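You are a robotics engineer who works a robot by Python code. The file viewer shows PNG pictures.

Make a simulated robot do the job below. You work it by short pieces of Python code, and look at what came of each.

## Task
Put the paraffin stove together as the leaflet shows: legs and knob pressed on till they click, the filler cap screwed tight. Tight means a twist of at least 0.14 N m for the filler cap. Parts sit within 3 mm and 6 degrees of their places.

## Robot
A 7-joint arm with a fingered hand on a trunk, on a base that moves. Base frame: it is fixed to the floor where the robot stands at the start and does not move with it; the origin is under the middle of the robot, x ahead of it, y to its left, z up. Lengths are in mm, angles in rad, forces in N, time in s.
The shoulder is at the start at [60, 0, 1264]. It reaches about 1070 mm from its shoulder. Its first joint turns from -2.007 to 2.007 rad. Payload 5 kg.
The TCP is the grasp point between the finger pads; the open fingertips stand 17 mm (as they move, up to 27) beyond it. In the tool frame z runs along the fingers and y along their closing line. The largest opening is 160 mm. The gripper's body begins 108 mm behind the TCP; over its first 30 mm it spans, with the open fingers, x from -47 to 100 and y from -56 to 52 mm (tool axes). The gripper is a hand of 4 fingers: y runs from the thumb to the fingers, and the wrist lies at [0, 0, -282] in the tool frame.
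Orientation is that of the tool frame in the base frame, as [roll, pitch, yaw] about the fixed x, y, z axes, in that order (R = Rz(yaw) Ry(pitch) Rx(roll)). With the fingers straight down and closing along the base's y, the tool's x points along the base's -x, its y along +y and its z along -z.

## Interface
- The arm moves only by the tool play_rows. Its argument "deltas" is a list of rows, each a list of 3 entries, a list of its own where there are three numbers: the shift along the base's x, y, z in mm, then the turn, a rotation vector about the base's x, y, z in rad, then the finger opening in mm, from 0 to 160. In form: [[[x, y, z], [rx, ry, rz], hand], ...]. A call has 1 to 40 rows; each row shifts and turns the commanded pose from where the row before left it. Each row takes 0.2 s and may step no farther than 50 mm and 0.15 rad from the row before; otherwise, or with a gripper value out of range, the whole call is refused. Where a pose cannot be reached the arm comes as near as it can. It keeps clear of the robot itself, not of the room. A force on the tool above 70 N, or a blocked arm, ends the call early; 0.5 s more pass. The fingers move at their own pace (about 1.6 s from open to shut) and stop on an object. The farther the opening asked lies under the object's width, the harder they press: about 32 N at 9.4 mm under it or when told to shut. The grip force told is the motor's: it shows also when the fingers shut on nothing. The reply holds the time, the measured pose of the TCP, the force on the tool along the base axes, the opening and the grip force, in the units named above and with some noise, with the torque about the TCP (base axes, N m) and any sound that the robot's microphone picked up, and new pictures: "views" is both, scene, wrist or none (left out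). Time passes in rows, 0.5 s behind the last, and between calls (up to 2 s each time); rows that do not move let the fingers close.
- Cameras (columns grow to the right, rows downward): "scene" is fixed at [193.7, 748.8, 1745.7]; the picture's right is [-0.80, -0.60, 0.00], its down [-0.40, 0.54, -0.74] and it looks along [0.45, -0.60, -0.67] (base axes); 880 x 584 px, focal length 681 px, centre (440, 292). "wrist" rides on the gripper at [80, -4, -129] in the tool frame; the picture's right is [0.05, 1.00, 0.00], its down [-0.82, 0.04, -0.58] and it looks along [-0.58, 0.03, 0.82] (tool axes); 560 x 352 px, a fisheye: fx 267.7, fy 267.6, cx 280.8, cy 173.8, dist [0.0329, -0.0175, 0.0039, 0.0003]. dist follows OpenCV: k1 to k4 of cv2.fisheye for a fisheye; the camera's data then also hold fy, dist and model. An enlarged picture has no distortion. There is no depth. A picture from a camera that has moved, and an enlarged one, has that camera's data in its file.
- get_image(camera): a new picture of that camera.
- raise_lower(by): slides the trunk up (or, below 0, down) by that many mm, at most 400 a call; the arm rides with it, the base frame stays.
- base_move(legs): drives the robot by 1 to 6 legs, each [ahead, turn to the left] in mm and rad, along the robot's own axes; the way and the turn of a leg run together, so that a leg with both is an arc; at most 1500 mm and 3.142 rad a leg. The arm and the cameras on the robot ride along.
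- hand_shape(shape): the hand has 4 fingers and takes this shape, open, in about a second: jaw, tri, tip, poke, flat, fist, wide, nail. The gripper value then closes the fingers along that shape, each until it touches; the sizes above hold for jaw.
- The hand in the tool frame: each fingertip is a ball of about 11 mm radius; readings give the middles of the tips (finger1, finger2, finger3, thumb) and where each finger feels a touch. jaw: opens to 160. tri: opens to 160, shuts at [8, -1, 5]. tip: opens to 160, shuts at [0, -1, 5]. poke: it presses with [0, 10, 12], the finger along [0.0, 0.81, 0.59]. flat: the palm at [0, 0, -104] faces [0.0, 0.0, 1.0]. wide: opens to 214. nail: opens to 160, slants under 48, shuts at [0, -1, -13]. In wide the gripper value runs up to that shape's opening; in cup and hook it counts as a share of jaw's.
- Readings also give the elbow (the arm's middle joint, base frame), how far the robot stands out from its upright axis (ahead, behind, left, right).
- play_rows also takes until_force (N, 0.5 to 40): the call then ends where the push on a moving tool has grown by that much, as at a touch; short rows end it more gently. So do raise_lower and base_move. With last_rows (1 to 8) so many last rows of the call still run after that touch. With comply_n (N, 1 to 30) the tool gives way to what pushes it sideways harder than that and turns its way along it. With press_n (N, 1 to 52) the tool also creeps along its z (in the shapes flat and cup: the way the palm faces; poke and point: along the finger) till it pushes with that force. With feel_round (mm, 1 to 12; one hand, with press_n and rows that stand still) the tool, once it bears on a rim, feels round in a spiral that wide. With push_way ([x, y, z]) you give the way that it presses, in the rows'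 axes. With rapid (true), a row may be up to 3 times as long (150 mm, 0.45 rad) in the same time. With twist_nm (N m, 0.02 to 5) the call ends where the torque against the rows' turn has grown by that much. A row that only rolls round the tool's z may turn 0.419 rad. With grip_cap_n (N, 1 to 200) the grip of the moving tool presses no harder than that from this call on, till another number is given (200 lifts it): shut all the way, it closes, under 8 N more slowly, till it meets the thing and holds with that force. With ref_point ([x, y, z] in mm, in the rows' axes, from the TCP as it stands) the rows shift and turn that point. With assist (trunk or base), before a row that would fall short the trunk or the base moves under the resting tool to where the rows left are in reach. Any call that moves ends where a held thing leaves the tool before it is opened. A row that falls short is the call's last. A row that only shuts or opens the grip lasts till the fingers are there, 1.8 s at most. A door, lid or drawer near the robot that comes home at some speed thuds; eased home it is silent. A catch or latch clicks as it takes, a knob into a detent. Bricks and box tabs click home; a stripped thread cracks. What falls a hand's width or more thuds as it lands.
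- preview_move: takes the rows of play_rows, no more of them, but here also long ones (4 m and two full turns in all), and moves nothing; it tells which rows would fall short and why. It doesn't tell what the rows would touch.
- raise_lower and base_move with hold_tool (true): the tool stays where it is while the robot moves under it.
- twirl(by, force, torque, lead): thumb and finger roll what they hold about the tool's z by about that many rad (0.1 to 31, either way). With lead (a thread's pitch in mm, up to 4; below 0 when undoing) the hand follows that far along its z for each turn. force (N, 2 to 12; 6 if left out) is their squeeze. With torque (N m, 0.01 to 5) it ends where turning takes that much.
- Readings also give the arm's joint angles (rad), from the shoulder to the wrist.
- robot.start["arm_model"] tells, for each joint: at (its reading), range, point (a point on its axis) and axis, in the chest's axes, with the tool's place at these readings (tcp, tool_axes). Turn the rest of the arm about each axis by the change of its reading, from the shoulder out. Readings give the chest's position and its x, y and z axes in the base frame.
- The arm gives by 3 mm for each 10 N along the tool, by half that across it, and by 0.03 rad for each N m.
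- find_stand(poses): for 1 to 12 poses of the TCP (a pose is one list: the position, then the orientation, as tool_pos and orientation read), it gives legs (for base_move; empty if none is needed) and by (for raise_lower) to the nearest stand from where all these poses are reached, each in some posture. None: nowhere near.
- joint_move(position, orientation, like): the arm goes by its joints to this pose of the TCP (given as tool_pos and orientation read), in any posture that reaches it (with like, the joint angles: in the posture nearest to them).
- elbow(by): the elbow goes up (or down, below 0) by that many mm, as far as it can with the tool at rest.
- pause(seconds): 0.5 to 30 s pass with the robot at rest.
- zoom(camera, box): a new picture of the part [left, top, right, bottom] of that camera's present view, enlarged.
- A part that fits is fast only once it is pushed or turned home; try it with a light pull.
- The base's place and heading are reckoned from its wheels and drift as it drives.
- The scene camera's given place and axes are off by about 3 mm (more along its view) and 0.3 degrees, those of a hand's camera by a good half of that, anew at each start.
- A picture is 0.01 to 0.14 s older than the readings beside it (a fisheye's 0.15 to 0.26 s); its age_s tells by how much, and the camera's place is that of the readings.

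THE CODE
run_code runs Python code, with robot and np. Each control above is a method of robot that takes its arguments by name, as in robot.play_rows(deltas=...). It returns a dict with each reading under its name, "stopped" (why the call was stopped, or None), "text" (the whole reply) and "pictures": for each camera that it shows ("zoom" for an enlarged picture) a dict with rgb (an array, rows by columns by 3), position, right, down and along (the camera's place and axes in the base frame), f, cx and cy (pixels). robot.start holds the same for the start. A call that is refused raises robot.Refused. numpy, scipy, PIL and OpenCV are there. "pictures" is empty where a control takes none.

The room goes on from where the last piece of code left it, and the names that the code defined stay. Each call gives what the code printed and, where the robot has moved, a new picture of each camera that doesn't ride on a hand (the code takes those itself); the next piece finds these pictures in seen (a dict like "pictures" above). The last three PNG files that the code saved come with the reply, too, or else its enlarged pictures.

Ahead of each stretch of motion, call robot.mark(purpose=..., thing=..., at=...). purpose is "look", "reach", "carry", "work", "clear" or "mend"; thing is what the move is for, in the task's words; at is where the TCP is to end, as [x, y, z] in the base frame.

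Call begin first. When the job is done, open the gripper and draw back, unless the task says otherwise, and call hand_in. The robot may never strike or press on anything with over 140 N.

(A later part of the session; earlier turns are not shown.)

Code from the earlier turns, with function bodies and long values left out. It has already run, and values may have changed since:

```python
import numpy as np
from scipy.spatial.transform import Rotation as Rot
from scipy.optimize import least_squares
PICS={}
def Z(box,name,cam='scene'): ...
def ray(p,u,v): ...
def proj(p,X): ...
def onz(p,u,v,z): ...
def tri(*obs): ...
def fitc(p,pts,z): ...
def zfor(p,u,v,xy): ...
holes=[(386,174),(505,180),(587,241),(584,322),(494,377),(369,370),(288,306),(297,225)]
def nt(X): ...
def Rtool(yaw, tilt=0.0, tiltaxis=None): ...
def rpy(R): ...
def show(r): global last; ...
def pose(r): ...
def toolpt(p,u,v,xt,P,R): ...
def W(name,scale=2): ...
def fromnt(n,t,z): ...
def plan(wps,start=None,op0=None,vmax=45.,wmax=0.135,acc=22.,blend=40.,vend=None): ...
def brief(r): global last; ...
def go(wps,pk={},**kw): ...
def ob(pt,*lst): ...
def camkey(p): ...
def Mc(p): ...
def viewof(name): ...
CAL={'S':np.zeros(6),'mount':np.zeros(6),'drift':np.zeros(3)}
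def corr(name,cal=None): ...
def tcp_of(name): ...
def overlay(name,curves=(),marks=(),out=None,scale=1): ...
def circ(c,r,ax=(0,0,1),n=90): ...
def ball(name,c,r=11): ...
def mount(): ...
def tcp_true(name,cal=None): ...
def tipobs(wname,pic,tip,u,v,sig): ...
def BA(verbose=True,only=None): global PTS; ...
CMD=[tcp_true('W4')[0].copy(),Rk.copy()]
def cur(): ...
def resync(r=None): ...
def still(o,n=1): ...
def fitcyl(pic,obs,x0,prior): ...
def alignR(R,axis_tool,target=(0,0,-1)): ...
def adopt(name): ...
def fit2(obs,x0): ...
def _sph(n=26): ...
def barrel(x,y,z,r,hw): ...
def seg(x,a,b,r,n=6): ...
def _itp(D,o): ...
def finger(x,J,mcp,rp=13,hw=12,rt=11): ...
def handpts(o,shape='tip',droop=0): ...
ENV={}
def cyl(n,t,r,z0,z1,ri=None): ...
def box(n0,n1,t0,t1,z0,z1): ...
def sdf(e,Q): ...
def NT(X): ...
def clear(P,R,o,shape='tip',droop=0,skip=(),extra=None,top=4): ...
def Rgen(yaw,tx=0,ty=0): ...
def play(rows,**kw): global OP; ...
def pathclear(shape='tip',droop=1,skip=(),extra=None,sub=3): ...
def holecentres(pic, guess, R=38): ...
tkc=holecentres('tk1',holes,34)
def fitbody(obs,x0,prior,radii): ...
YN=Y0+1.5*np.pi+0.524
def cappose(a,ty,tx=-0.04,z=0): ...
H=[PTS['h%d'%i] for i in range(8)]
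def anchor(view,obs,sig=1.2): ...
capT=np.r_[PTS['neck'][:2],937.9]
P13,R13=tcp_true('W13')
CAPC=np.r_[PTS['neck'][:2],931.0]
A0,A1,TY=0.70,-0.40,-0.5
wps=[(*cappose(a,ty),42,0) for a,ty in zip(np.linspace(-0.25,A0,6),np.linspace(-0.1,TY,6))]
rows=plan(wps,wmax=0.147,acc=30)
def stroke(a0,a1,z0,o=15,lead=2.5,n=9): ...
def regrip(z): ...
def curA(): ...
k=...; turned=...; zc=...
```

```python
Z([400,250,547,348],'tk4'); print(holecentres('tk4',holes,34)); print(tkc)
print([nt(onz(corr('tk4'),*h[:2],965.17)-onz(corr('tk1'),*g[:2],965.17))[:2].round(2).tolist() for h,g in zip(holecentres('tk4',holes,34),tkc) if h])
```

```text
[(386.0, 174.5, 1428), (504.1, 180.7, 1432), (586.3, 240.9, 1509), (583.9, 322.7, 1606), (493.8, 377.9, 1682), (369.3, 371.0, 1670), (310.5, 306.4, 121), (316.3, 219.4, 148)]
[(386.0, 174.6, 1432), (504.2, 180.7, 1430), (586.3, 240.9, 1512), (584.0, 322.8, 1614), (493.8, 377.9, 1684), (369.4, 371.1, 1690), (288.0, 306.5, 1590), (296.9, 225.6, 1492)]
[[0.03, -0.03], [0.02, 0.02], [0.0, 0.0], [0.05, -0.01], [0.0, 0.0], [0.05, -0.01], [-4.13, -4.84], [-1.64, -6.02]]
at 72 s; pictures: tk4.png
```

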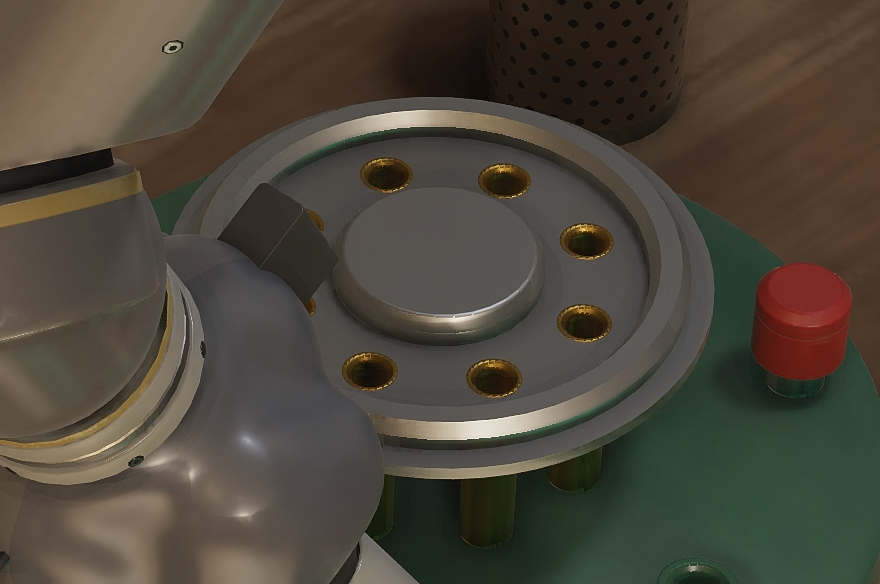

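```python
for i in range(4):
    r=play(regrip(zc),grip_cap_n=14)
    r=play(stroke(A0,A1,zc,lead=1.5,n=11),twist_nm=0.17)
    k+=1; Z([240,95,320,185],'w%da'%k,'wrist')
    if r['stopped']: break
    zc-=(A0-A1)*1.5/2/np.pi; turned+=1.1
print(turned,curA())
```

```text
time_s: 76.8 | tool_pos: [628.1, 133.0, 934.9] | orientation: [3.095, 0.494, 2.554] | contact_force: [0.1, -1.9, -0.2] | moment: [-0.03, -0.01, -0.02] | grip_width: 28.5 | finger_force: 13.8 | fingertips: [[29.4, 109.0, -3.1], [0.0, 23.6, 5.9], [-30.7, 107.4, -0.4], [0.7, -26.1, 3.5]] | touch: [-, [0.8, 15.9, 4.0], -, [-0.4, -17.1, 4.4]] | joint angles: [-1.803, 0.714, -0.651, 2.396, -0.92, 0.126, 0.801] | joints allow a turn about the tool's z of: [1.222, -4.189]
   meas-cmd [-0.39 -4.36  1.22] [0.004, 0.004, 0.002]
time_s: 79.4 | tool_pos: [629.5, 135.3, 934.7] | orientation: [3.1, 0.499, 1.457] | contact_force: [-3.7, -2.1, 0.0] | moment: [-0.01, 0.04, 0.03] | grip_width: 27.2 | finger_force: 13.9 | fingertips: [[30.4, 93.7, 3.7], [0.0, 23.6, 5.9], [-29.8, 94.1, 5.5], [0.7, -26.1, 3.5]] | touch: [-, [-1.1, 15.5, 4.6], -, [0.1, -16.9, 4.1]] | joint angles: [-1.377, 0.766, -0.332, 1.983, -0.422, 0.916, 0.752] | joints allow a turn about the tool's z of: [2.618, -4.189]
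   meas-cmd [-1.54 -1.98  1.28] [0.001, 0.003, 0.003]
time_s: 83.9 | tool_pos: [630.1, 135.3, 934.1] | orientation: [3.097, 0.498, 2.554] | contact_force: [-1.3, -1.0, 0.9] | moment: [-0.01, 0.0, -0.04] | grip_width: 28.8 | finger_force: 14.2 | fingertips: [[29.5, 112.0, -5.3], [-0.1, 21.6, 5.2], [-29.9, 112.0, -5.4], [-1.0, -27.4, 4.0]] | touch: [-, [-0.1, 13.3, 4.4], -, [1.0, -17.9, 3.2]] | joint angles: [-1.791, 0.71, -0.637, 2.391, -0.944, 0.141, 0.813] | joints allow a turn about the tool's z of: [1.222, -4.189]
   meas-cmd [ 1.61 -2.06  0.68] [0.0, 0.002, 0.001]
time_s: 86.4 | tool_pos: [630.9, 135.4, 935.0] | orientation: [3.101, 0.497, 1.453] | contact_force: [-0.4, -3.2, 0.0] | moment: [0.0, -0.02, 0.05] | grip_width: 28.0 | finger_force: 14.3 | fingertips: [[29.7, 95.4, 3.8], [-0.1, 21.6, 5.2], [-29.7, 93.8, 4.2], [-1.0, -27.4, 4.0]] | touch: [-, [0.1, 14.7, 4.2], -, [-0.2, -18.5, 2.7]] | joint angles: [-1.363, 0.763, -0.319, 1.983, -0.429, 0.915, 0.759] | joints allow a turn about the tool's z of: [2.618, -4.189]
   meas-cmd [-0.14 -1.88  1.84] [0.003, 0.004, -0.002]
time_s: 90.9 | tool_pos: [628.9, 134.7, 934.7] | orientation: [3.098, 0.497, 2.553] | contact_force: [0.5, -2.0, -0.7] | moment: [-0.03, 0.05, -0.01] | grip_width: 28.1 | finger_force: 13.6 | fingertips: [[30.4, 106.7, -0.7], [-0.1, 21.6, 5.2], [-30.0, 110.1, -3.3], [-1.0, -27.4, 4.0]] | touch: [-, [-0.2, 14.0, 3.5], -, [0.3, -16.5, 3.7]] | joint angles: [-1.789, 0.71, -0.635, 2.393, -0.965, 0.14, 0.836] | joints allow a turn about the tool's z of: [1.396, -4.189]
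   meas-cmd [ 0.41 -2.66  1.54] [-0.0, 0.003, -0.0]
time_s: 93.4 | tool_pos: [631.3, 135.0, 934.6] | orientation: [3.102, 0.498, 1.461] | contact_force: [-2.7, -3.8, -0.2] | moment: [-0.01, 0.05, 0.03] | grip_width: 26.8 | finger_force: 13.8 | fingertips: [[30.2, 93.7, 5.6], [-0.1, 21.6, 5.2], [-29.7, 99.6, 3.4], [-1.0, -27.4, 4.0]] | touch: [-, [0.1, 14.4, 4.8], -, [0.0, -17.8, 4.4]] | joint angles: [-1.356, 0.763, -0.309, 1.979, -0.443, 0.92, 0.763] | joints allow a turn about the tool's z of: [2.618, -4.189]
   meas-cmd [ 0.26 -2.28  1.7 ] [0.002, 0.005, 0.006]
time_s: 98.5 | tool_pos: [628.3, 136.1, 934.6] | orientation: [3.102, 0.497, 2.559] | contact_force: [-1.7, -2.2, -0.6] | moment: [-0.02, -0.01, -0.01] | grip_width: 29.9 | finger_force: 14.0 | fingertips: [[29.9, 111.6, -4.9], [0.1, 21.8, 4.8], [-30.2, 114.0, -6.2], [-1.0, -27.4, 4.0]] | touch: [-, [1.3, 13.9, 4.0], -, [0.5, -17.9, 3.3]] | joint angles: [-1.78, 0.705, -0.625, 2.391, -0.988, 0.15, 0.845] | joints allow a turn about the tool's z of: [1.396, -4.189]
   meas-cmd [-0.19 -1.26  1.7 ] [-0.003, 0.005, 0.004]
time_s: 101.2 | tool_pos: [630.6, 134.8, 935.8] | orientation: [3.098, 0.501, 1.456] | contact_force: [-3.3, -3.3, -0.8] | moment: [-0.04, 0.03, 0.04] | grip_width: 27.8 | finger_force: 14.4 | fingertips: [[30.3, 95.2, 4.5], [0.1, 21.8, 4.8], [-30.1, 95.6, 4.3], [-1.0, -27.4, 4.0]] | touch: [-, [0.7, 13.9, 5.4], -, [0.4, -18.0, 3.7]] | joint angles: [-1.353, 0.763, -0.304, 1.979, -0.454, 0.923, 0.775] | joints allow a turn about the tool's z of: [2.618, -4.189]
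   meas-cmd [-0.44 -2.48  3.17] [-0.001, 0.002, 0.003]
8.07 -0.40000000000000213
at 101 s; pictures: scene, w18a.png, w19a.png, w20a.png
```

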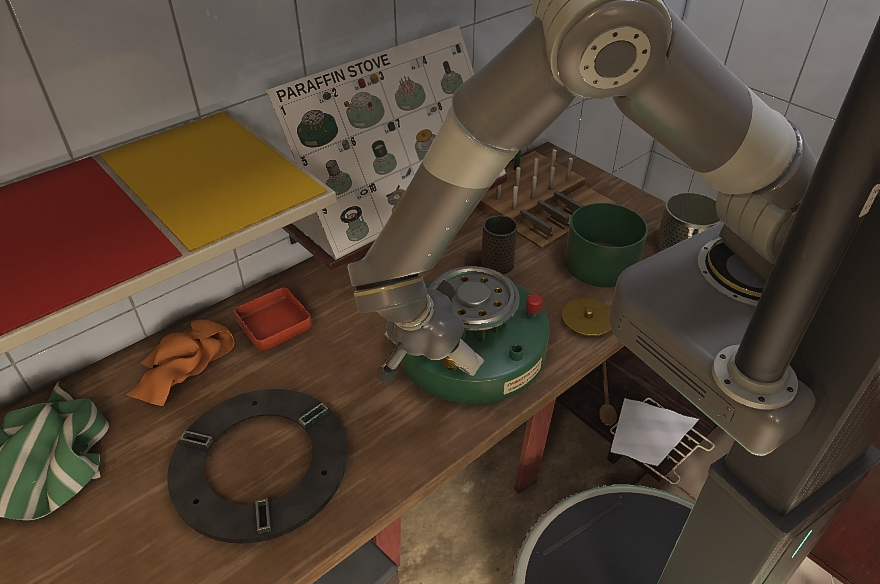

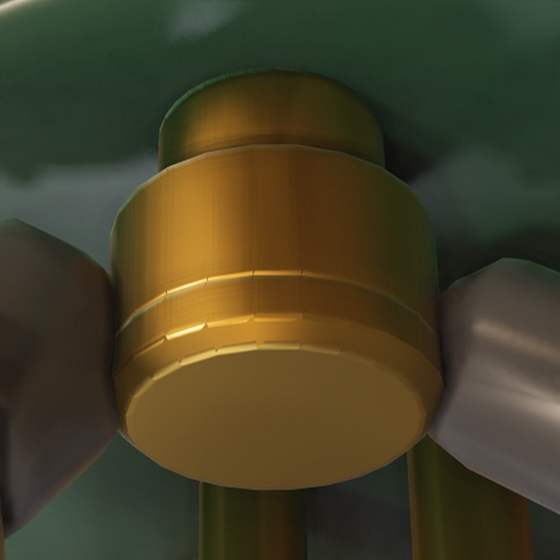

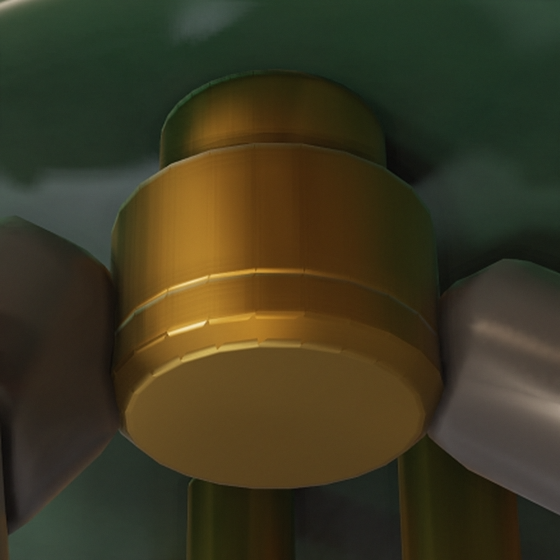

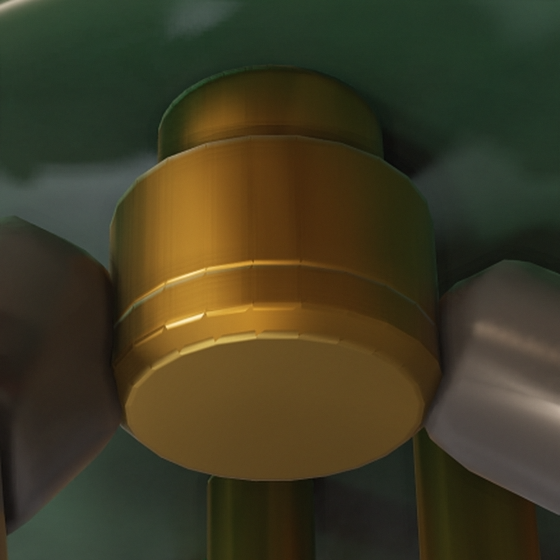

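```python
zc=-3.8
for a in(A0,A1): print(clear(*cappose(a,TY,z=zc-2),29,droop=1,skip=('neck','cap'),top=3),clear(*cappose(a,TY,z=zc-2),42,droop=0,skip=('neck','cap'),top=2))
CAPC[:2]+=[-0.4,-0.4]
for i in range(4):
    r=play(regrip(zc),grip_cap_n=14)
    r=play(stroke(A0,A1,zc,lead=2,n=10),twist_nm=0.17)
    k+=1; Z([240,95,320,185],'w%da'%k,'wrist')
    if r['stopped']: break
    zc-=(A0-A1)*2/2/np.pi; turned+=1.1
print(turned,curA())
```

```text
[(7.8, 'tank', 'thtip'), (9.5, 'plate', 'th'), (18.4, 'platering', 'th')] [(6.9, 'tank', 'thtip'), (8.0, 'plate', 'th')]
[(0.4, 'tank', 'f1tip'), (8.4, 'plate', 'f3'), (10.9, 'sockA', 'f3tip')] [(6.9, 'tank', 'thtip'), (16.4, 'plate', 'f3')]
time_s: 106.3 | tool_pos: [630.1, 134.0, 932.5] | orientation: [3.098, 0.499, 2.553] | contact_force: [-0.2, -2.7, -0.4] | moment: [-0.03, 0.01, -0.01] | grip_width: 28.3 | finger_force: 14.0 | fingertips: [[30.2, 113.6, -6.5], [0.1, 21.8, 4.8], [-30.1, 111.5, -4.4], [-1.0, -27.4, 4.0]] | touch: [-, [0.7, 13.5, 4.2], -, [1.3, -16.3, 4.0]] | joint angles: [-1.784, 0.714, -0.628, 2.391, -1.002, 0.141, 0.874] | joints allow a turn about the tool's z of: [1.396, -4.189]
   meas-cmd [ 2.01 -2.96  1.3 ] [-0.001, 0.001, -0.0]
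time_s: 108.7 | tool_pos: [630.0, 134.3, 933.3] | orientation: [3.098, 0.495, 1.455] | contact_force: [-2.4, -4.7, 0.1] | moment: [-0.03, 0.05, 0.02] | grip_width: 26.5 | finger_force: 14.3 | fingertips: [[29.8, 94.0, 4.0], [-0.6, 21.5, 6.5], [-29.8, 102.8, 2.0], [-1.0, -27.4, 4.0]] | touch: [-, [-0.3, 14.5, 3.6], -, [-1.0, -16.6, 3.4]] | joint angles: [-1.339, 0.763, -0.29, 1.981, -0.459, 0.915, 0.784] | joints allow a turn about the tool's z of: [2.793, -4.189]
   meas-cmd [-0.64 -2.58  2.45] [0.005, 0.001, 0.002]
time_s: 113.9 | tool_pos: [629.5, 133.2, 933.1] | orientation: [3.101, 0.5, 2.555] | contact_force: [-1.2, -3.3, -0.3] | moment: [-0.05, 0.01, 0.01] | grip_width: 27.9 | finger_force: 13.9 | fingertips: [[30.2, 113.1, -6.3], [-0.4, 21.2, 4.9], [-29.6, 114.2, -6.8], [-1.0, -27.4, 4.0]] | touch: [-, [0.3, 14.8, 2.7], -, [0.8, -16.8, 4.3]] | joint angles: [-1.778, 0.714, -0.623, 2.389, -1.025, 0.148, 0.89] | joints allow a turn about the tool's z of: [1.571, -4.189]
   meas-cmd [ 1.41 -3.76  2.25] [-0.004, 0.002, 0.0]
time_s: 116.4 | tool_pos: [630.0, 133.1, 933.2] | orientation: [3.1, 0.504, 1.46] | contact_force: [-4.1, -3.3, 0.5] | moment: [0.02, 0.04, 0.06] | grip_width: 26.6 | finger_force: 14.4 | fingertips: [[29.9, 97.7, 3.8], [-0.4, 21.2, 4.9], [-30.0, 97.2, 4.1], [0.2, -27.2, 4.1]] | touch: [-, [0.1, 13.3, 3.6], -, [-0.7, -17.1, 5.1]] | joint angles: [-1.333, 0.764, -0.281, 1.977, -0.475, 0.925, 0.789] | joints allow a turn about the tool's z of: [2.793, -4.189]
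   meas-cmd [-0.64 -3.78  2.7 ] [-0.004, 0.004, 0.006]
time_s: 121.3 | tool_pos: [629.1, 135.1, 933.7] | orientation: [3.096, 0.497, 2.554] | contact_force: [-1.8, -3.0, -0.2] | moment: [0.0, 0.01, 0.03] | grip_width: 29.8 | finger_force: 14.8 | fingertips: [[30.2, 110.6, -2.3], [-0.4, 21.2, 4.9], [-30.1, 109.7, -3.4], [-0.1, -26.0, 3.6]] | touch: [-, [0.0, 14.4, 4.0], -, [0.5, -17.3, 4.2]] | joint angles: [-1.775, 0.709, -0.62, 2.393, -1.049, 0.145, 0.915] | joints allow a turn about the tool's z of: [1.571, -4.189]
   meas-cmd [ 1.01 -1.86  3.2 ] [0.001, 0.002, 0.002]
time_s: 123.7 | tool_pos: [630.1, 133.3, 933.4] | orientation: [3.097, 0.501, 1.458] | contact_force: [-3.0, -2.0, 0.5] | moment: [0.02, 0.01, 0.03] | grip_width: 28.4 | finger_force: 14.0 | fingertips: [[29.8, 94.1, 5.4], [-0.4, 21.2, 4.9], [-30.3, 94.9, 4.0], [-0.1, -26.0, 3.6]] | touch: [-, [-0.1, 14.0, 4.6], -, [0.1, -18.0, 3.5]] | joint angles: [-1.325, 0.761, -0.272, 1.979, -0.483, 0.923, 0.799] | joints allow a turn about the tool's z of: [2.793, -4.189]
   meas-cmd [-0.54 -3.58  3.25] [-0.001, 0.001, 0.005]
time_s: 128.0 | tool_pos: [629.7, 133.6, 933.1] | orientation: [3.097, 0.495, 2.551] | contact_force: [-0.4, -2.3, -0.3] | moment: [-0.02, 0.03, 0.0] | grip_width: 29.0 | finger_force: 13.8 | fingertips: [[29.5, 111.5, -4.8], [-0.4, 21.2, 4.9], [-30.4, 114.8, -6.0], [-0.1, -26.0, 3.6]] | touch: [-, [0.5, 14.3, 4.6], -, [1.4, -17.4, 3.7]] | joint angles: [-1.759, 0.703, -0.606, 2.389, -1.07, 0.155, 0.927] | joints allow a turn about the tool's z of: [1.745, -4.189]
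   meas-cmd [ 1.61 -3.36  2.95] [0.002, 0.004, -0.002]
time_s: 130.3 | tool_pos: [631.8, 134.4, 933.9] | orientation: [3.097, 0.501, 1.455] | contact_force: [-3.8, -4.1, 0.5] | moment: [0.0, 0.08, 0.06] | grip_width: 27.3 | finger_force: 13.9 | fingertips: [[29.9, 97.0, 4.0], [-0.5, 21.2, 5.5], [-29.6, 94.5, 4.7], [0.2, -28.1, 3.9]] | touch: [-, [0.6, 13.9, 4.8], -, [-0.1, -18.0, 4.6]] | joint angles: [-1.316, 0.759, -0.264, 1.979, -0.494, 0.923, 0.808] | joints allow a turn about the tool's z of: [2.793, -4.189]
   meas-cmd [ 1.16 -2.48  4.1 ] [-0.001, 0.001, 0.002]
12.469999999999999 -0.400000000000003
at 130 s; pictures: scene, w22a.png, w23a.png, w24a.png
```

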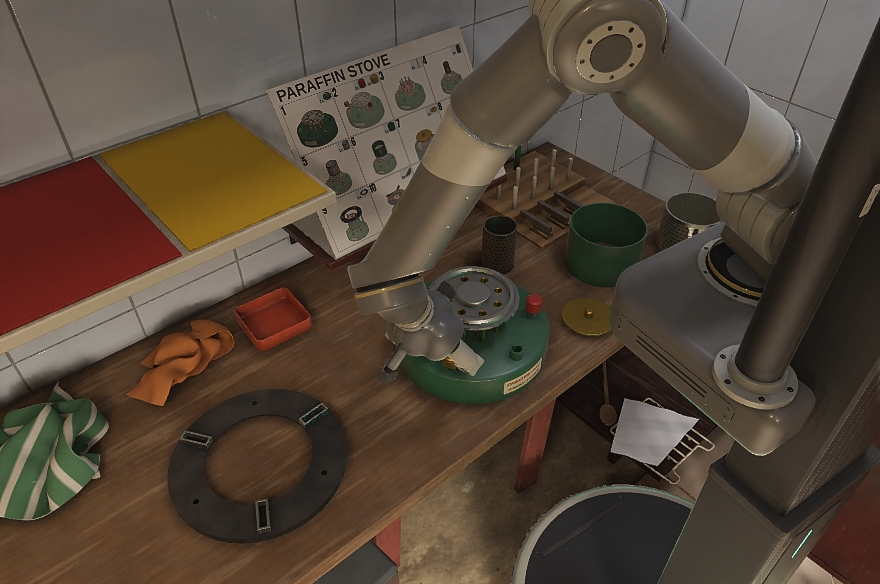

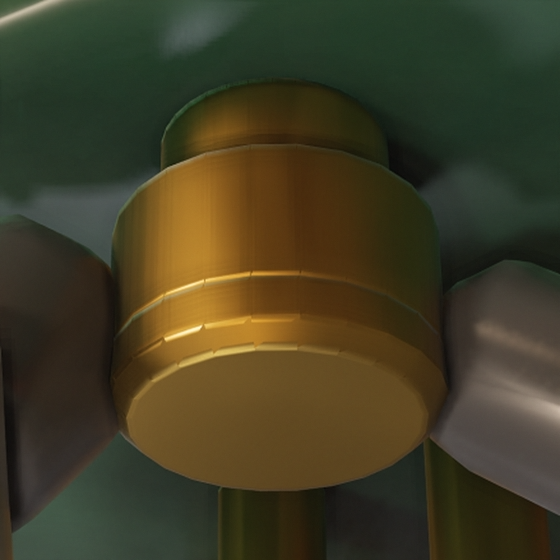

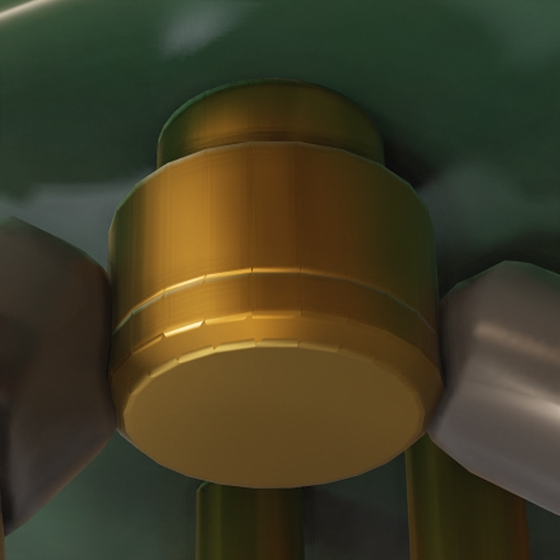

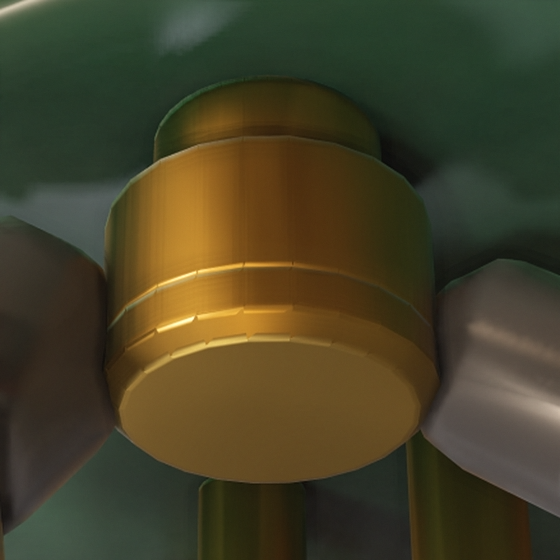

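```python
def neckgap(name):
    im=PICS[name]['rgb'].astype(float)[:,255:295].mean(1); gold=(im[:,0]-im[:,1])/(im.sum(1)+10)
    top=np.argmax(gold>0.02); g=np.diff(im.sum(1)); lo=top+25; e=lo+np.argmax(g[lo:top+110]); return top,e,e-top
print([neckgap('w%da'%j) for j in range(14,25)])
CMD[0][2]+=2.2; CAPC[:2]+=[-0.5,-0.5]; zc=-4.9
for i in range(4):
    r=play(regrip(zc),grip_cap_n=14)
    r=play(stroke(A0,A1,zc,lead=2,n=10),twist_nm=0.17)
    k+=1; Z([240,95,320,185],'w%da'%k,'wrist'); print('gap',neckgap('w%da'%k))
    if r['stopped']: break
    zc-=(A0-A1)*2/2/np.pi; turned+=1.1
print(turned,curA())
```

```text
[(np.int64(75), np.int64(156), np.int64(81)), (np.int64(83), np.int64(161), np.int64(78)), (np.int64(84), np.int64(158), np.int64(74)), (np.int64(78), np.int64(149), np.int64(71)), (np.int64(75), np.int64(143), np.int64(68)), (np.int64(77), np.int64(142), np.int64(65)), (np.int64(72), np.int64(134), np.int64(62)), (np.int64(86), np.int64(147), np.int64(61)), (np.int64(85), np.int64(143), np.int64(58)), (np.int64(86), np.int64(140), np.int64(54)), (np.int64(83), np.int64(135), np.int64(52))]
time_s: 135.7 | tool_pos: [628.6, 134.0, 931.8] | orientation: [3.097, 0.498, 2.559] | contact_force: [-1.5, -2.1, -1.0] | moment: [0.01, 0.01, 0.03] | grip_width: 28.0 | finger_force: 14.5 | fingertips: [[30.7, 110.3, -3.0], [0.2, 22.1, 5.3], [-30.0, 109.5, -2.2], [0.7, -27.0, 3.6]] | touch: [-, [0.0, 15.0, 3.9], -, [0.2, -16.7, 3.9]] | joint angles: [-1.765, 0.71, -0.613, 2.391, -1.091, 0.145, 0.949] | joints allow a turn about the tool's z of: [1.745, -4.189]
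   meas-cmd [ 1.01 -2.46  1.7 ] [0.0, 0.002, 0.006]
time_s: 138.2 | tool_pos: [629.1, 133.5, 931.6] | orientation: [3.096, 0.499, 1.456] | contact_force: [-3.8, -3.5, 0.5] | moment: [0.0, 0.1, 0.0] | grip_width: 27.1 | finger_force: 13.7 | fingertips: [[30.8, 95.0, 5.8], [-0.7, 21.9, 6.0], [-29.8, 100.8, 1.6], [0.7, -27.0, 3.6]] | touch: [-, [-0.7, 14.1, 3.7], -, [0.3, -17.4, 3.6]] | joint angles: [-1.307, 0.761, -0.251, 1.983, -0.503, 0.916, 0.819] | joints allow a turn about the tool's z of: [2.793, -4.189]
   meas-cmd [-1.04 -2.88  1.85] [0.001, -0.0, 0.004]
gap (np.int64(97), np.int64(147), np.int64(50))
time_s: 143.1 | tool_pos: [629.1, 133.6, 931.6] | orientation: [3.1, 0.496, 2.561] | contact_force: [-1.3, -2.2, 0.1] | moment: [-0.03, 0.0, 0.02] | grip_width: 27.8 | finger_force: 13.4 | fingertips: [[29.6, 109.7, -3.3], [-0.7, 21.9, 6.0], [-29.8, 110.3, -2.5], [0.7, -27.0, 3.6]] | touch: [-, [-0.4, 13.9, 3.9], -, [1.7, -16.5, 3.8]] | joint angles: [-1.754, 0.707, -0.602, 2.389, -1.112, 0.15, 0.962] | joints allow a turn about the tool's z of: [1.92, -4.189]
   meas-cmd [ 1.51 -2.86  1.85] [-0.001, 0.005, 0.007]
time_s: 145.6 | tool_pos: [629.7, 132.7, 931.5] | orientation: [3.099, 0.503, 1.459] | contact_force: [-5.9, -4.1, 0.0] | moment: [0.0, 0.06, 0.05] | grip_width: 26.8 | finger_force: 14.1 | fingertips: [[30.3, 100.3, 2.6], [-0.2, 20.8, 6.2], [-29.8, 94.9, 4.9], [0.7, -27.0, 3.6]] | touch: [-, [-0.2, 13.6, 4.3], -, [-1.3, -16.8, 4.7]] | joint angles: [-1.3, 0.763, -0.244, 1.977, -0.511, 0.927, 0.82] | joints allow a turn about the tool's z of: [2.793, -4.189]
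   meas-cmd [-0.44 -3.68  2.1 ] [-0.003, 0.003, 0.005]
gap (np.int64(95), np.int64(142), np.int64(47))
time_s: 150.9 | tool_pos: [629.0, 133.9, 931.5] | orientation: [3.096, 0.497, 2.552] | contact_force: [-1.1, -3.6, -0.6] | moment: [-0.01, 0.0, -0.02] | grip_width: 29.6 | finger_force: 13.8 | fingertips: [[29.3, 109.8, -2.4], [-0.2, 22.0, 5.0], [-29.7, 110.3, -2.7], [0.7, -27.0, 3.6]] | touch: [-, [-0.3, 14.5, 4.3], -, [0.7, -17.4, 3.5]] | joint angles: [-1.758, 0.707, -0.604, 2.391, -1.129, 0.15, 0.99] | joints allow a turn about the tool's z of: [1.92, -4.189]
   meas-cmd [ 1.41 -2.56  2.1 ] [0.001, 0.002, -0.0]
time_s: 153.5 | tool_pos: [630.0, 133.3, 930.5] | orientation: [3.098, 0.5, 1.457] | contact_force: [-5.3, -3.6, -0.1] | moment: [0.02, 0.04, 0.02] | grip_width: 28.1 | finger_force: 14.7 | fingertips: [[29.6, 98.7, 2.7], [-0.2, 22.0, 5.0], [-30.5, 99.5, 2.1], [0.7, -27.0, 3.6]] | touch: [-, [0.7, 13.8, 3.2], -, [-0.1, -18.4, 4.4]] | joint angles: [-1.295, 0.759, -0.237, 1.981, -0.518, 0.923, 0.829] | joints allow a turn about the tool's z of: [2.793, -4.189]
   meas-cmd [-0.14 -3.08  1.45] [-0.0, 0.002, 0.004]
gap (np.int64(91), np.int64(134), np.int64(43))
time_s: 158.6 | tool_pos: [631.4, 132.2, 931.7] | orientation: [3.101, 0.498, 2.561] | contact_force: [0.7, -2.2, 0.1] | moment: [-0.01, 0.05, 0.01] | grip_width: 29.1 | finger_force: 14.2 | fingertips: [[30.6, 109.9, -3.1], [-0.2, 22.0, 5.0], [-29.7, 114.2, -5.5], [0.7, -27.0, 3.6]] | touch: [-, [-0.2, 13.7, 3.3], -, [0.9, -16.7, 3.5]] | joint angles: [-1.744, 0.705, -0.592, 2.389, -1.148, 0.161, 0.993] | joints allow a turn about the tool's z of: [1.92, -4.189]
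   meas-cmd [ 3.81 -4.26  2.65] [-0.003, 0.004, 0.006]
time_s: 161.0 | tool_pos: [631.0, 132.2, 931.2] | orientation: [3.096, 0.502, 1.456] | contact_force: [-3.7, -4.0, 0.1] | moment: [0.01, 0.08, 0.06] | grip_width: 26.5 | finger_force: 14.0 | fingertips: [[30.1, 95.2, 3.8], [0.7, 21.4, 6.3], [-29.7, 94.3, 3.7], [0.7, -27.0, 3.6]] | touch: [-, [0.0, 13.6, 3.3], -, [-0.6, -18.6, 3.5]] | joint angles: [-1.288, 0.759, -0.23, 1.979, -0.525, 0.925, 0.834] | joints allow a turn about the tool's z of: [2.793, -4.189]
   meas-cmd [ 0.86 -4.18  2.5 ] [-0.002, 0.0, 0.004]
gap (np.int64(91), np.int64(133), np.int64(42))
16.869999999999997 -0.4000000000000039
at 161 s; pictures: scene, w26a.png, w27a.png, w28a.png
```

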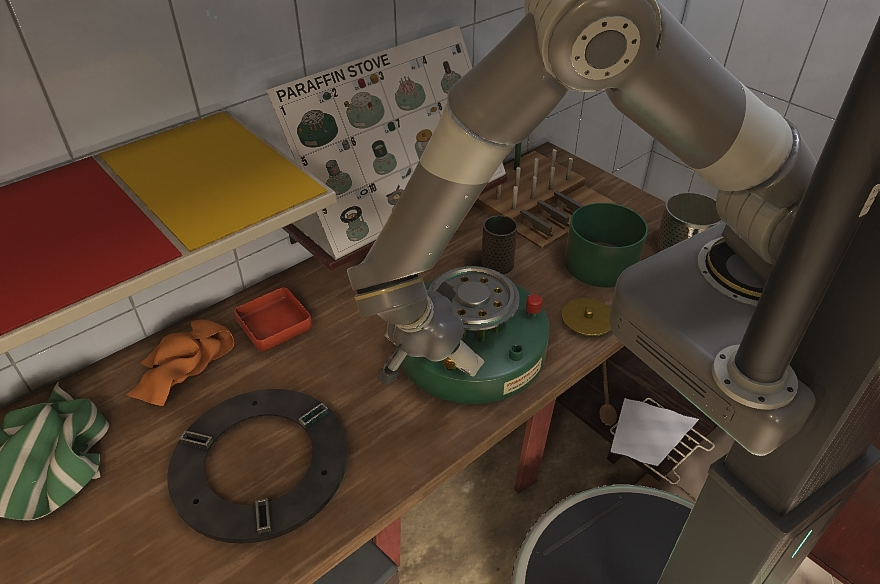

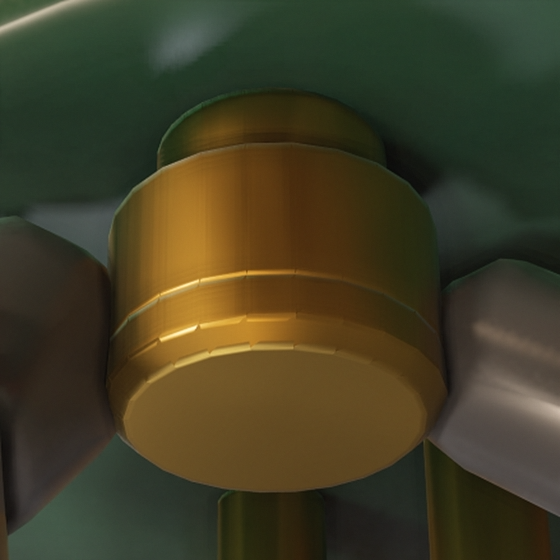

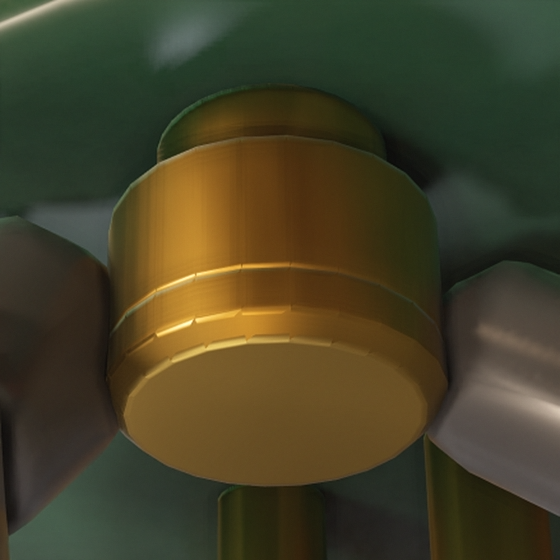

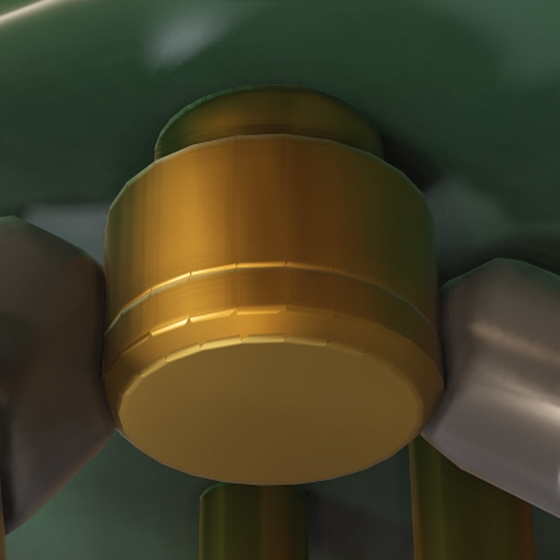

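```python
zc-=0.5
for i in range(3):
    r=play(regrip(zc),grip_cap_n=18)
    r=play(stroke(A0,A1,zc,lead=2,n=12),twist_nm=0.17)
    k+=1; Z([240,95,320,185],'w%da'%k,'wrist'); print('gap',neckgap('w%da'%k))
    if r['stopped']: break
    zc-=(A0-A1)*2/2/np.pi; turned+=1.1
print(turned,curA())
```

```text
time_s: 166.0 | tool_pos: [631.7, 134.0, 929.7] | orientation: [3.099, 0.499, 2.554] | contact_force: [-0.6, -2.5, 0.3] | moment: [-0.05, -0.01, -0.01] | grip_width: 28.8 | finger_force: 18.1 | fingertips: [[30.2, 107.6, -1.1], [0.3, 21.5, 5.6], [-30.3, 109.6, -3.2], [0.2, -26.5, 4.1]] | touch: [-, [0.8, 15.6, 3.0], -, [1.5, -16.5, 3.2]] | joint angles: [-1.738, 0.703, -0.586, 2.388, -1.164, 0.166, 1.007] | joints allow a turn about the tool's z of: [2.094, -4.189]
   meas-cmd [ 4.11 -2.46  1.5 ] [-0.002, 0.002, 0.0]
time_s: 168.7 | tool_pos: [631.3, 131.9, 930.1] | orientation: [3.102, 0.503, 1.461] | contact_force: [-5.8, -4.0, 0.5] | moment: [-0.02, 0.1, 0.03] | grip_width: 27.2 | finger_force: 17.8 | fingertips: [[29.7, 103.2, 2.0], [0.4, 21.5, 5.0], [-30.3, 93.8, 5.1], [-0.6, -27.2, 4.9]] | touch: [-, [0.2, 14.1, 4.0], -, [0.3, -17.9, 3.6]] | joint angles: [-1.279, 0.761, -0.222, 1.977, -0.532, 0.927, 0.834] | joints allow a turn about the tool's z of: [2.793, -4.189]
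   meas-cmd [ 1.16 -4.48  2.25] [-0.003, 0.006, 0.006]
gap (np.int64(94), np.int64(133), np.int64(39))
time_s: 173.8 | tool_pos: [630.1, 134.8, 931.8] | orientation: [3.099, 0.494, 2.557] | contact_force: [-0.1, -3.9, 0.3] | moment: [0.01, 0.03, -0.01] | grip_width: 29.2 | finger_force: 18.3 | fingertips: [[29.3, 112.8, -5.6], [0.4, 21.5, 5.0], [-29.8, 113.8, -6.1], [-0.6, -27.2, 4.9]] | touch: [-, [-0.4, 13.4, 4.0], -, [1.0, -17.8, 3.3]] | joint angles: [-1.724, 0.696, -0.574, 2.388, -1.178, 0.169, 1.014] | joints allow a turn about the tool's z of: [2.094, -4.189]
   meas-cmd [ 2.51 -1.66  3.95] [0.001, 0.006, 0.003]
time_s: 176.7 | tool_pos: [632.0, 132.7, 930.6] | orientation: [3.1, 0.504, 1.462] | contact_force: [-5.8, -4.5, 0.6] | moment: [0.0, 0.05, 0.05] | grip_width: 27.3 | finger_force: 17.7 | fingertips: [[29.5, 99.0, 2.7], [-0.5, 20.0, 5.5], [-29.9, 95.7, 4.5], [-0.1, -28.4, 3.9]] | touch: [-, [0.7, 12.8, 4.1], -, [-0.5, -17.2, 3.8]] | joint angles: [-1.276, 0.759, -0.216, 1.977, -0.541, 0.929, 0.84] | joints allow a turn about the tool's z of: [2.793, -4.189]
   meas-cmd [ 1.86 -3.68  3.1 ] [-0.004, 0.004, 0.008]
gap (np.int64(95), np.int64(130), np.int64(35))
time_s: 182.0 | tool_pos: [632.3, 133.0, 931.0] | orientation: [3.1, 0.494, 2.555] | contact_force: [-0.4, -3.1, -0.8] | moment: [-0.05, -0.03, -0.03] | grip_width: 28.7 | finger_force: 18.0 | fingertips: [[30.0, 109.2, -2.0], [0.3, 21.6, 5.7], [-30.0, 108.8, -2.9], [0.1, -26.0, 3.5]] | touch: [-, [2.0, 14.8, 4.2], -, [2.2, -17.0, 3.5]] | joint angles: [-1.71, 0.693, -0.56, 2.386, -1.19, 0.185, 1.014] | joints allow a turn about the tool's z of: [2.269, -4.189]
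   meas-cmd [ 4.71 -3.46  3.5 ] [0.0, 0.007, 0.001]
time_s: 183.9 | tool_pos: [632.5, 131.6, 931.7] | orientation: [3.107, 0.502, 2.109] | contact_force: [-1.1, -1.6, 0.5] | moment: [0.03, 0.01, 0.05] | grip_width: 27.8 | finger_force: 17.9 | fingertips: [[29.9, 94.9, 4.3], [0.3, 20.9, 5.7], [-29.7, 93.8, 4.4], [-0.3, -27.0, 3.5]] | touch: [-, [1.1, 13.5, 3.8], -, [0.9, -17.7, 2.5]] | joint angles: [-1.429, 0.679, -0.278, 2.208, -0.843, 0.583, 0.805] | joints allow a turn about the tool's z of: [2.618, -4.014] | stopped in row 6: the torque grew by the amount asked; the commanded pose is now the measured one
gap (np.int64(78), np.int64(110), np.int64(32))
19.07 0.25165406124588685
at 184 s; pictures: scene, w29a.png, w30a.png, w31a.png
```

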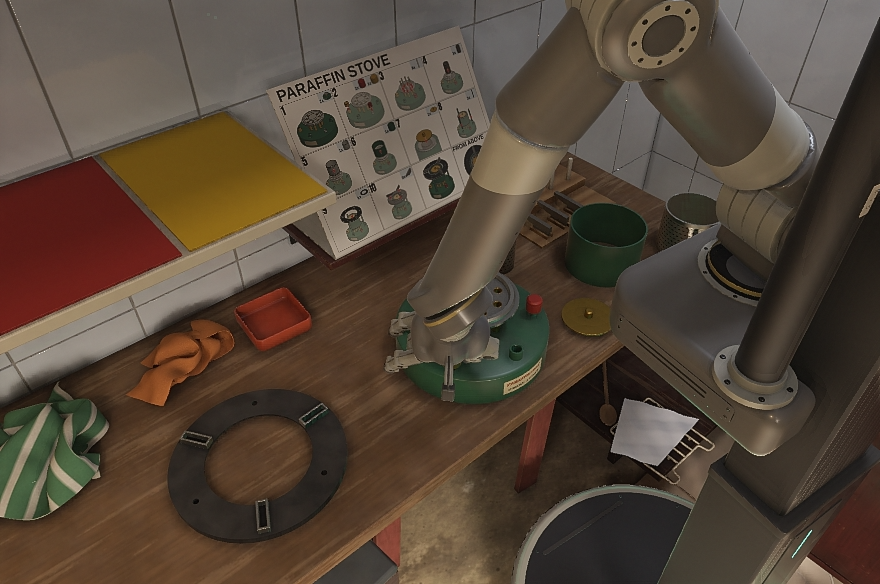

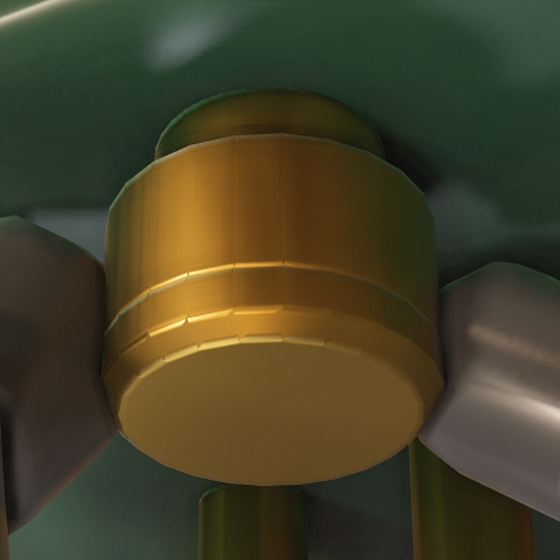

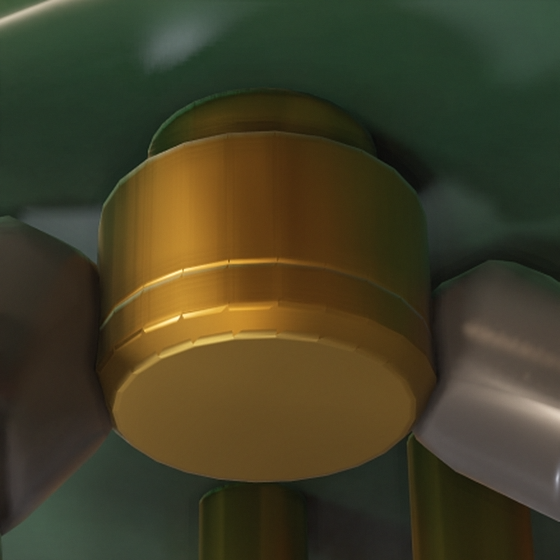

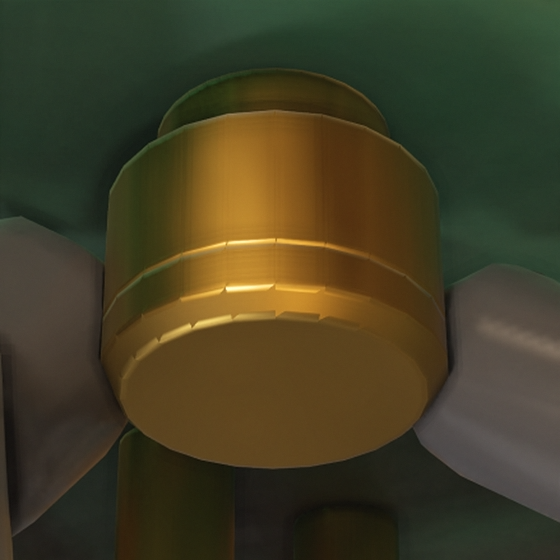

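```python
a=curA()
def nip(a0,da,n):
    ps=[cappose(a0-da*i,TY) for i in range(n+1)]
    return [[list(map(float,ps[i+1][0]-ps[i][0])),list(map(float,Rot.from_matrix(ps[i+1][1]@ps[i][1].T).as_rotvec())),15.] for i in range(n)]
r=play(nip(a,0.025,18),twist_nm=0.19,grip_cap_n=22)
print(curA(),a-curA())
Z([240,95,320,185],'w32a','wrist'); print(neckgap('w32a'))
```

```text
time_s: 189.8 | tool_pos: [633.2, 126.9, 929.8] | orientation: [3.108, 0.509, 1.815] | contact_force: [-0.6, -3.9, 0.4] | moment: [0.03, -0.03, 0.15] | grip_width: 26.0 | finger_force: 22.0 | fingertips: [[29.9, 94.9, 4.3], [0.8, 19.3, 5.3], [-29.7, 93.8, 4.4], [-0.4, -24.6, 3.0]] | touch: [-, [2.0, 13.1, 2.5], -, [1.2, -15.5, 0.8]] | joint angles: [-1.346, 0.716, -0.232, 2.101, -0.696, 0.752, 0.798] | joints allow a turn about the tool's z of: [2.793, -4.014] | stopped in row 13: the torque grew by the amount asked; the commanded pose is now the measured one
-0.04262178689649154 0.2942758481423784
(np.int64(53), np.int64(88), np.int64(35))
at 190 s; pictures: scene, w32a.png
```

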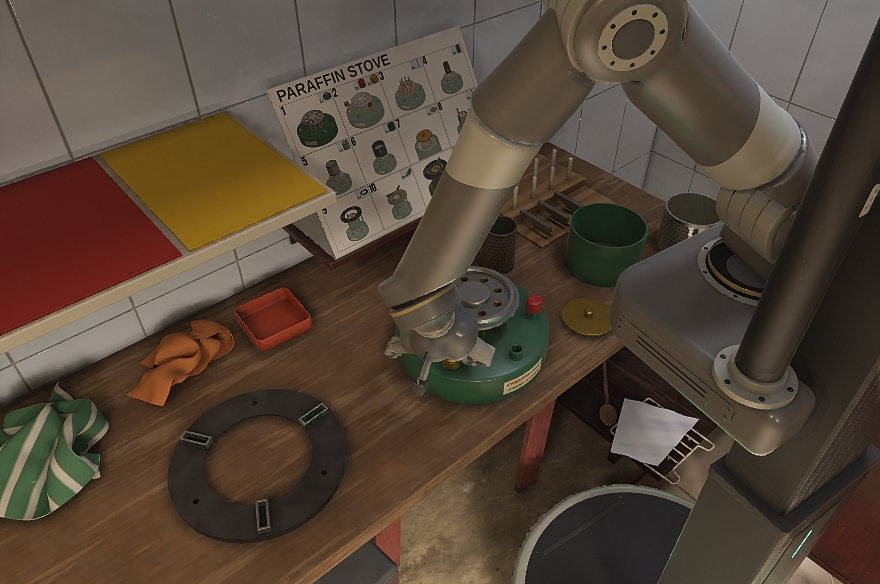

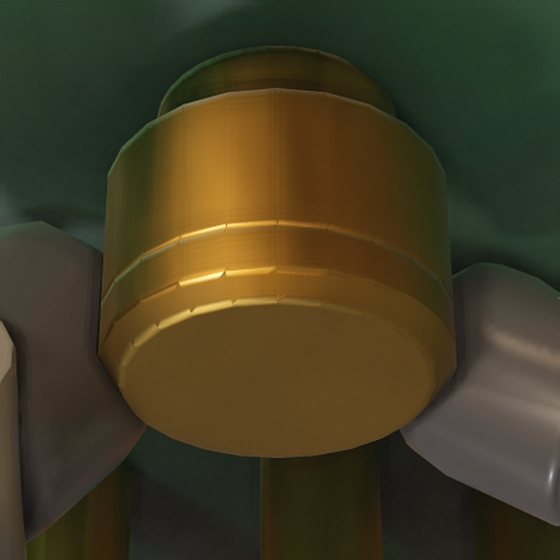

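```python
ms=[]
for i in range(3):
    r=robot.pause(seconds=0.5); ms.append(r['moment']+r['contact_force']); print(r['text'].replace('\n',' | ')[:330])
print(np.mean(ms,0))
W('W33'); Z([190,200,400,300],'w33b','wrist'); Z([400,250,547,348],'tk5'); print(holecentres('tk5',holes,34))
```

```text
time_s: 190.3 | tool_pos: [633.2, 126.9, 929.9] | orientation: [3.108, 0.509, 1.813] | contact_force: [0.4, -3.8, -0.2] | mean force: [0.35, -4.27, 0.74] | moment: [0.0, -0.04, 0.16] | grip_width: 26.0 | finger_force: 22.0 | shape: tip | fingertips: [[29.9, 94.9, 4.3], [0.8, 19.3, 5.3], [-29.7, 93.8, 4.4], [-0.4, -24.6, 3.0]] | 
time_s: 190.8 | tool_pos: [633.2, 126.9, 929.9] | orientation: [3.108, 0.509, 1.813] | contact_force: [-0.9, -5.0, 0.0] | mean force: [-0.38, -3.81, 0.09] | moment: [-0.01, -0.01, 0.12] | grip_width: 26.0 | finger_force: 21.9 | shape: tip | fingertips: [[29.9, 94.9, 4.3], [0.8, 19.3, 5.3], [-29.7, 93.8, 4.4], [-0.4, -24.6, 3.0]]
time_s: 191.3 | tool_pos: [633.2, 126.9, 929.9] | orientation: [3.108, 0.509, 1.813] | contact_force: [-0.4, -4.4, 0.2] | mean force: [0.04, -3.98, 0.46] | moment: [0.03, -0.05, 0.1] | grip_width: 26.0 | finger_force: 22.1 | shape: tip | fingertips: [[29.9, 94.9, 4.3], [0.8, 19.3, 5.3], [-29.7, 93.8, 4.4], [-0.4, -24.6, 3.0]] | 
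[ 0.01 -0.03  0.13 -0.3  -4.4   0.  ]
[(385.3, 174.8, 1418), (503.4, 181.1, 1436), (585.4, 241.4, 1494), (582.8, 323.3, 1604), (492.5, 378.3, 1692), None, None, (282.9, 235.1, 974)]
at 191 s; pictures: scene, W33.png, w33b.png, tk5.png
```

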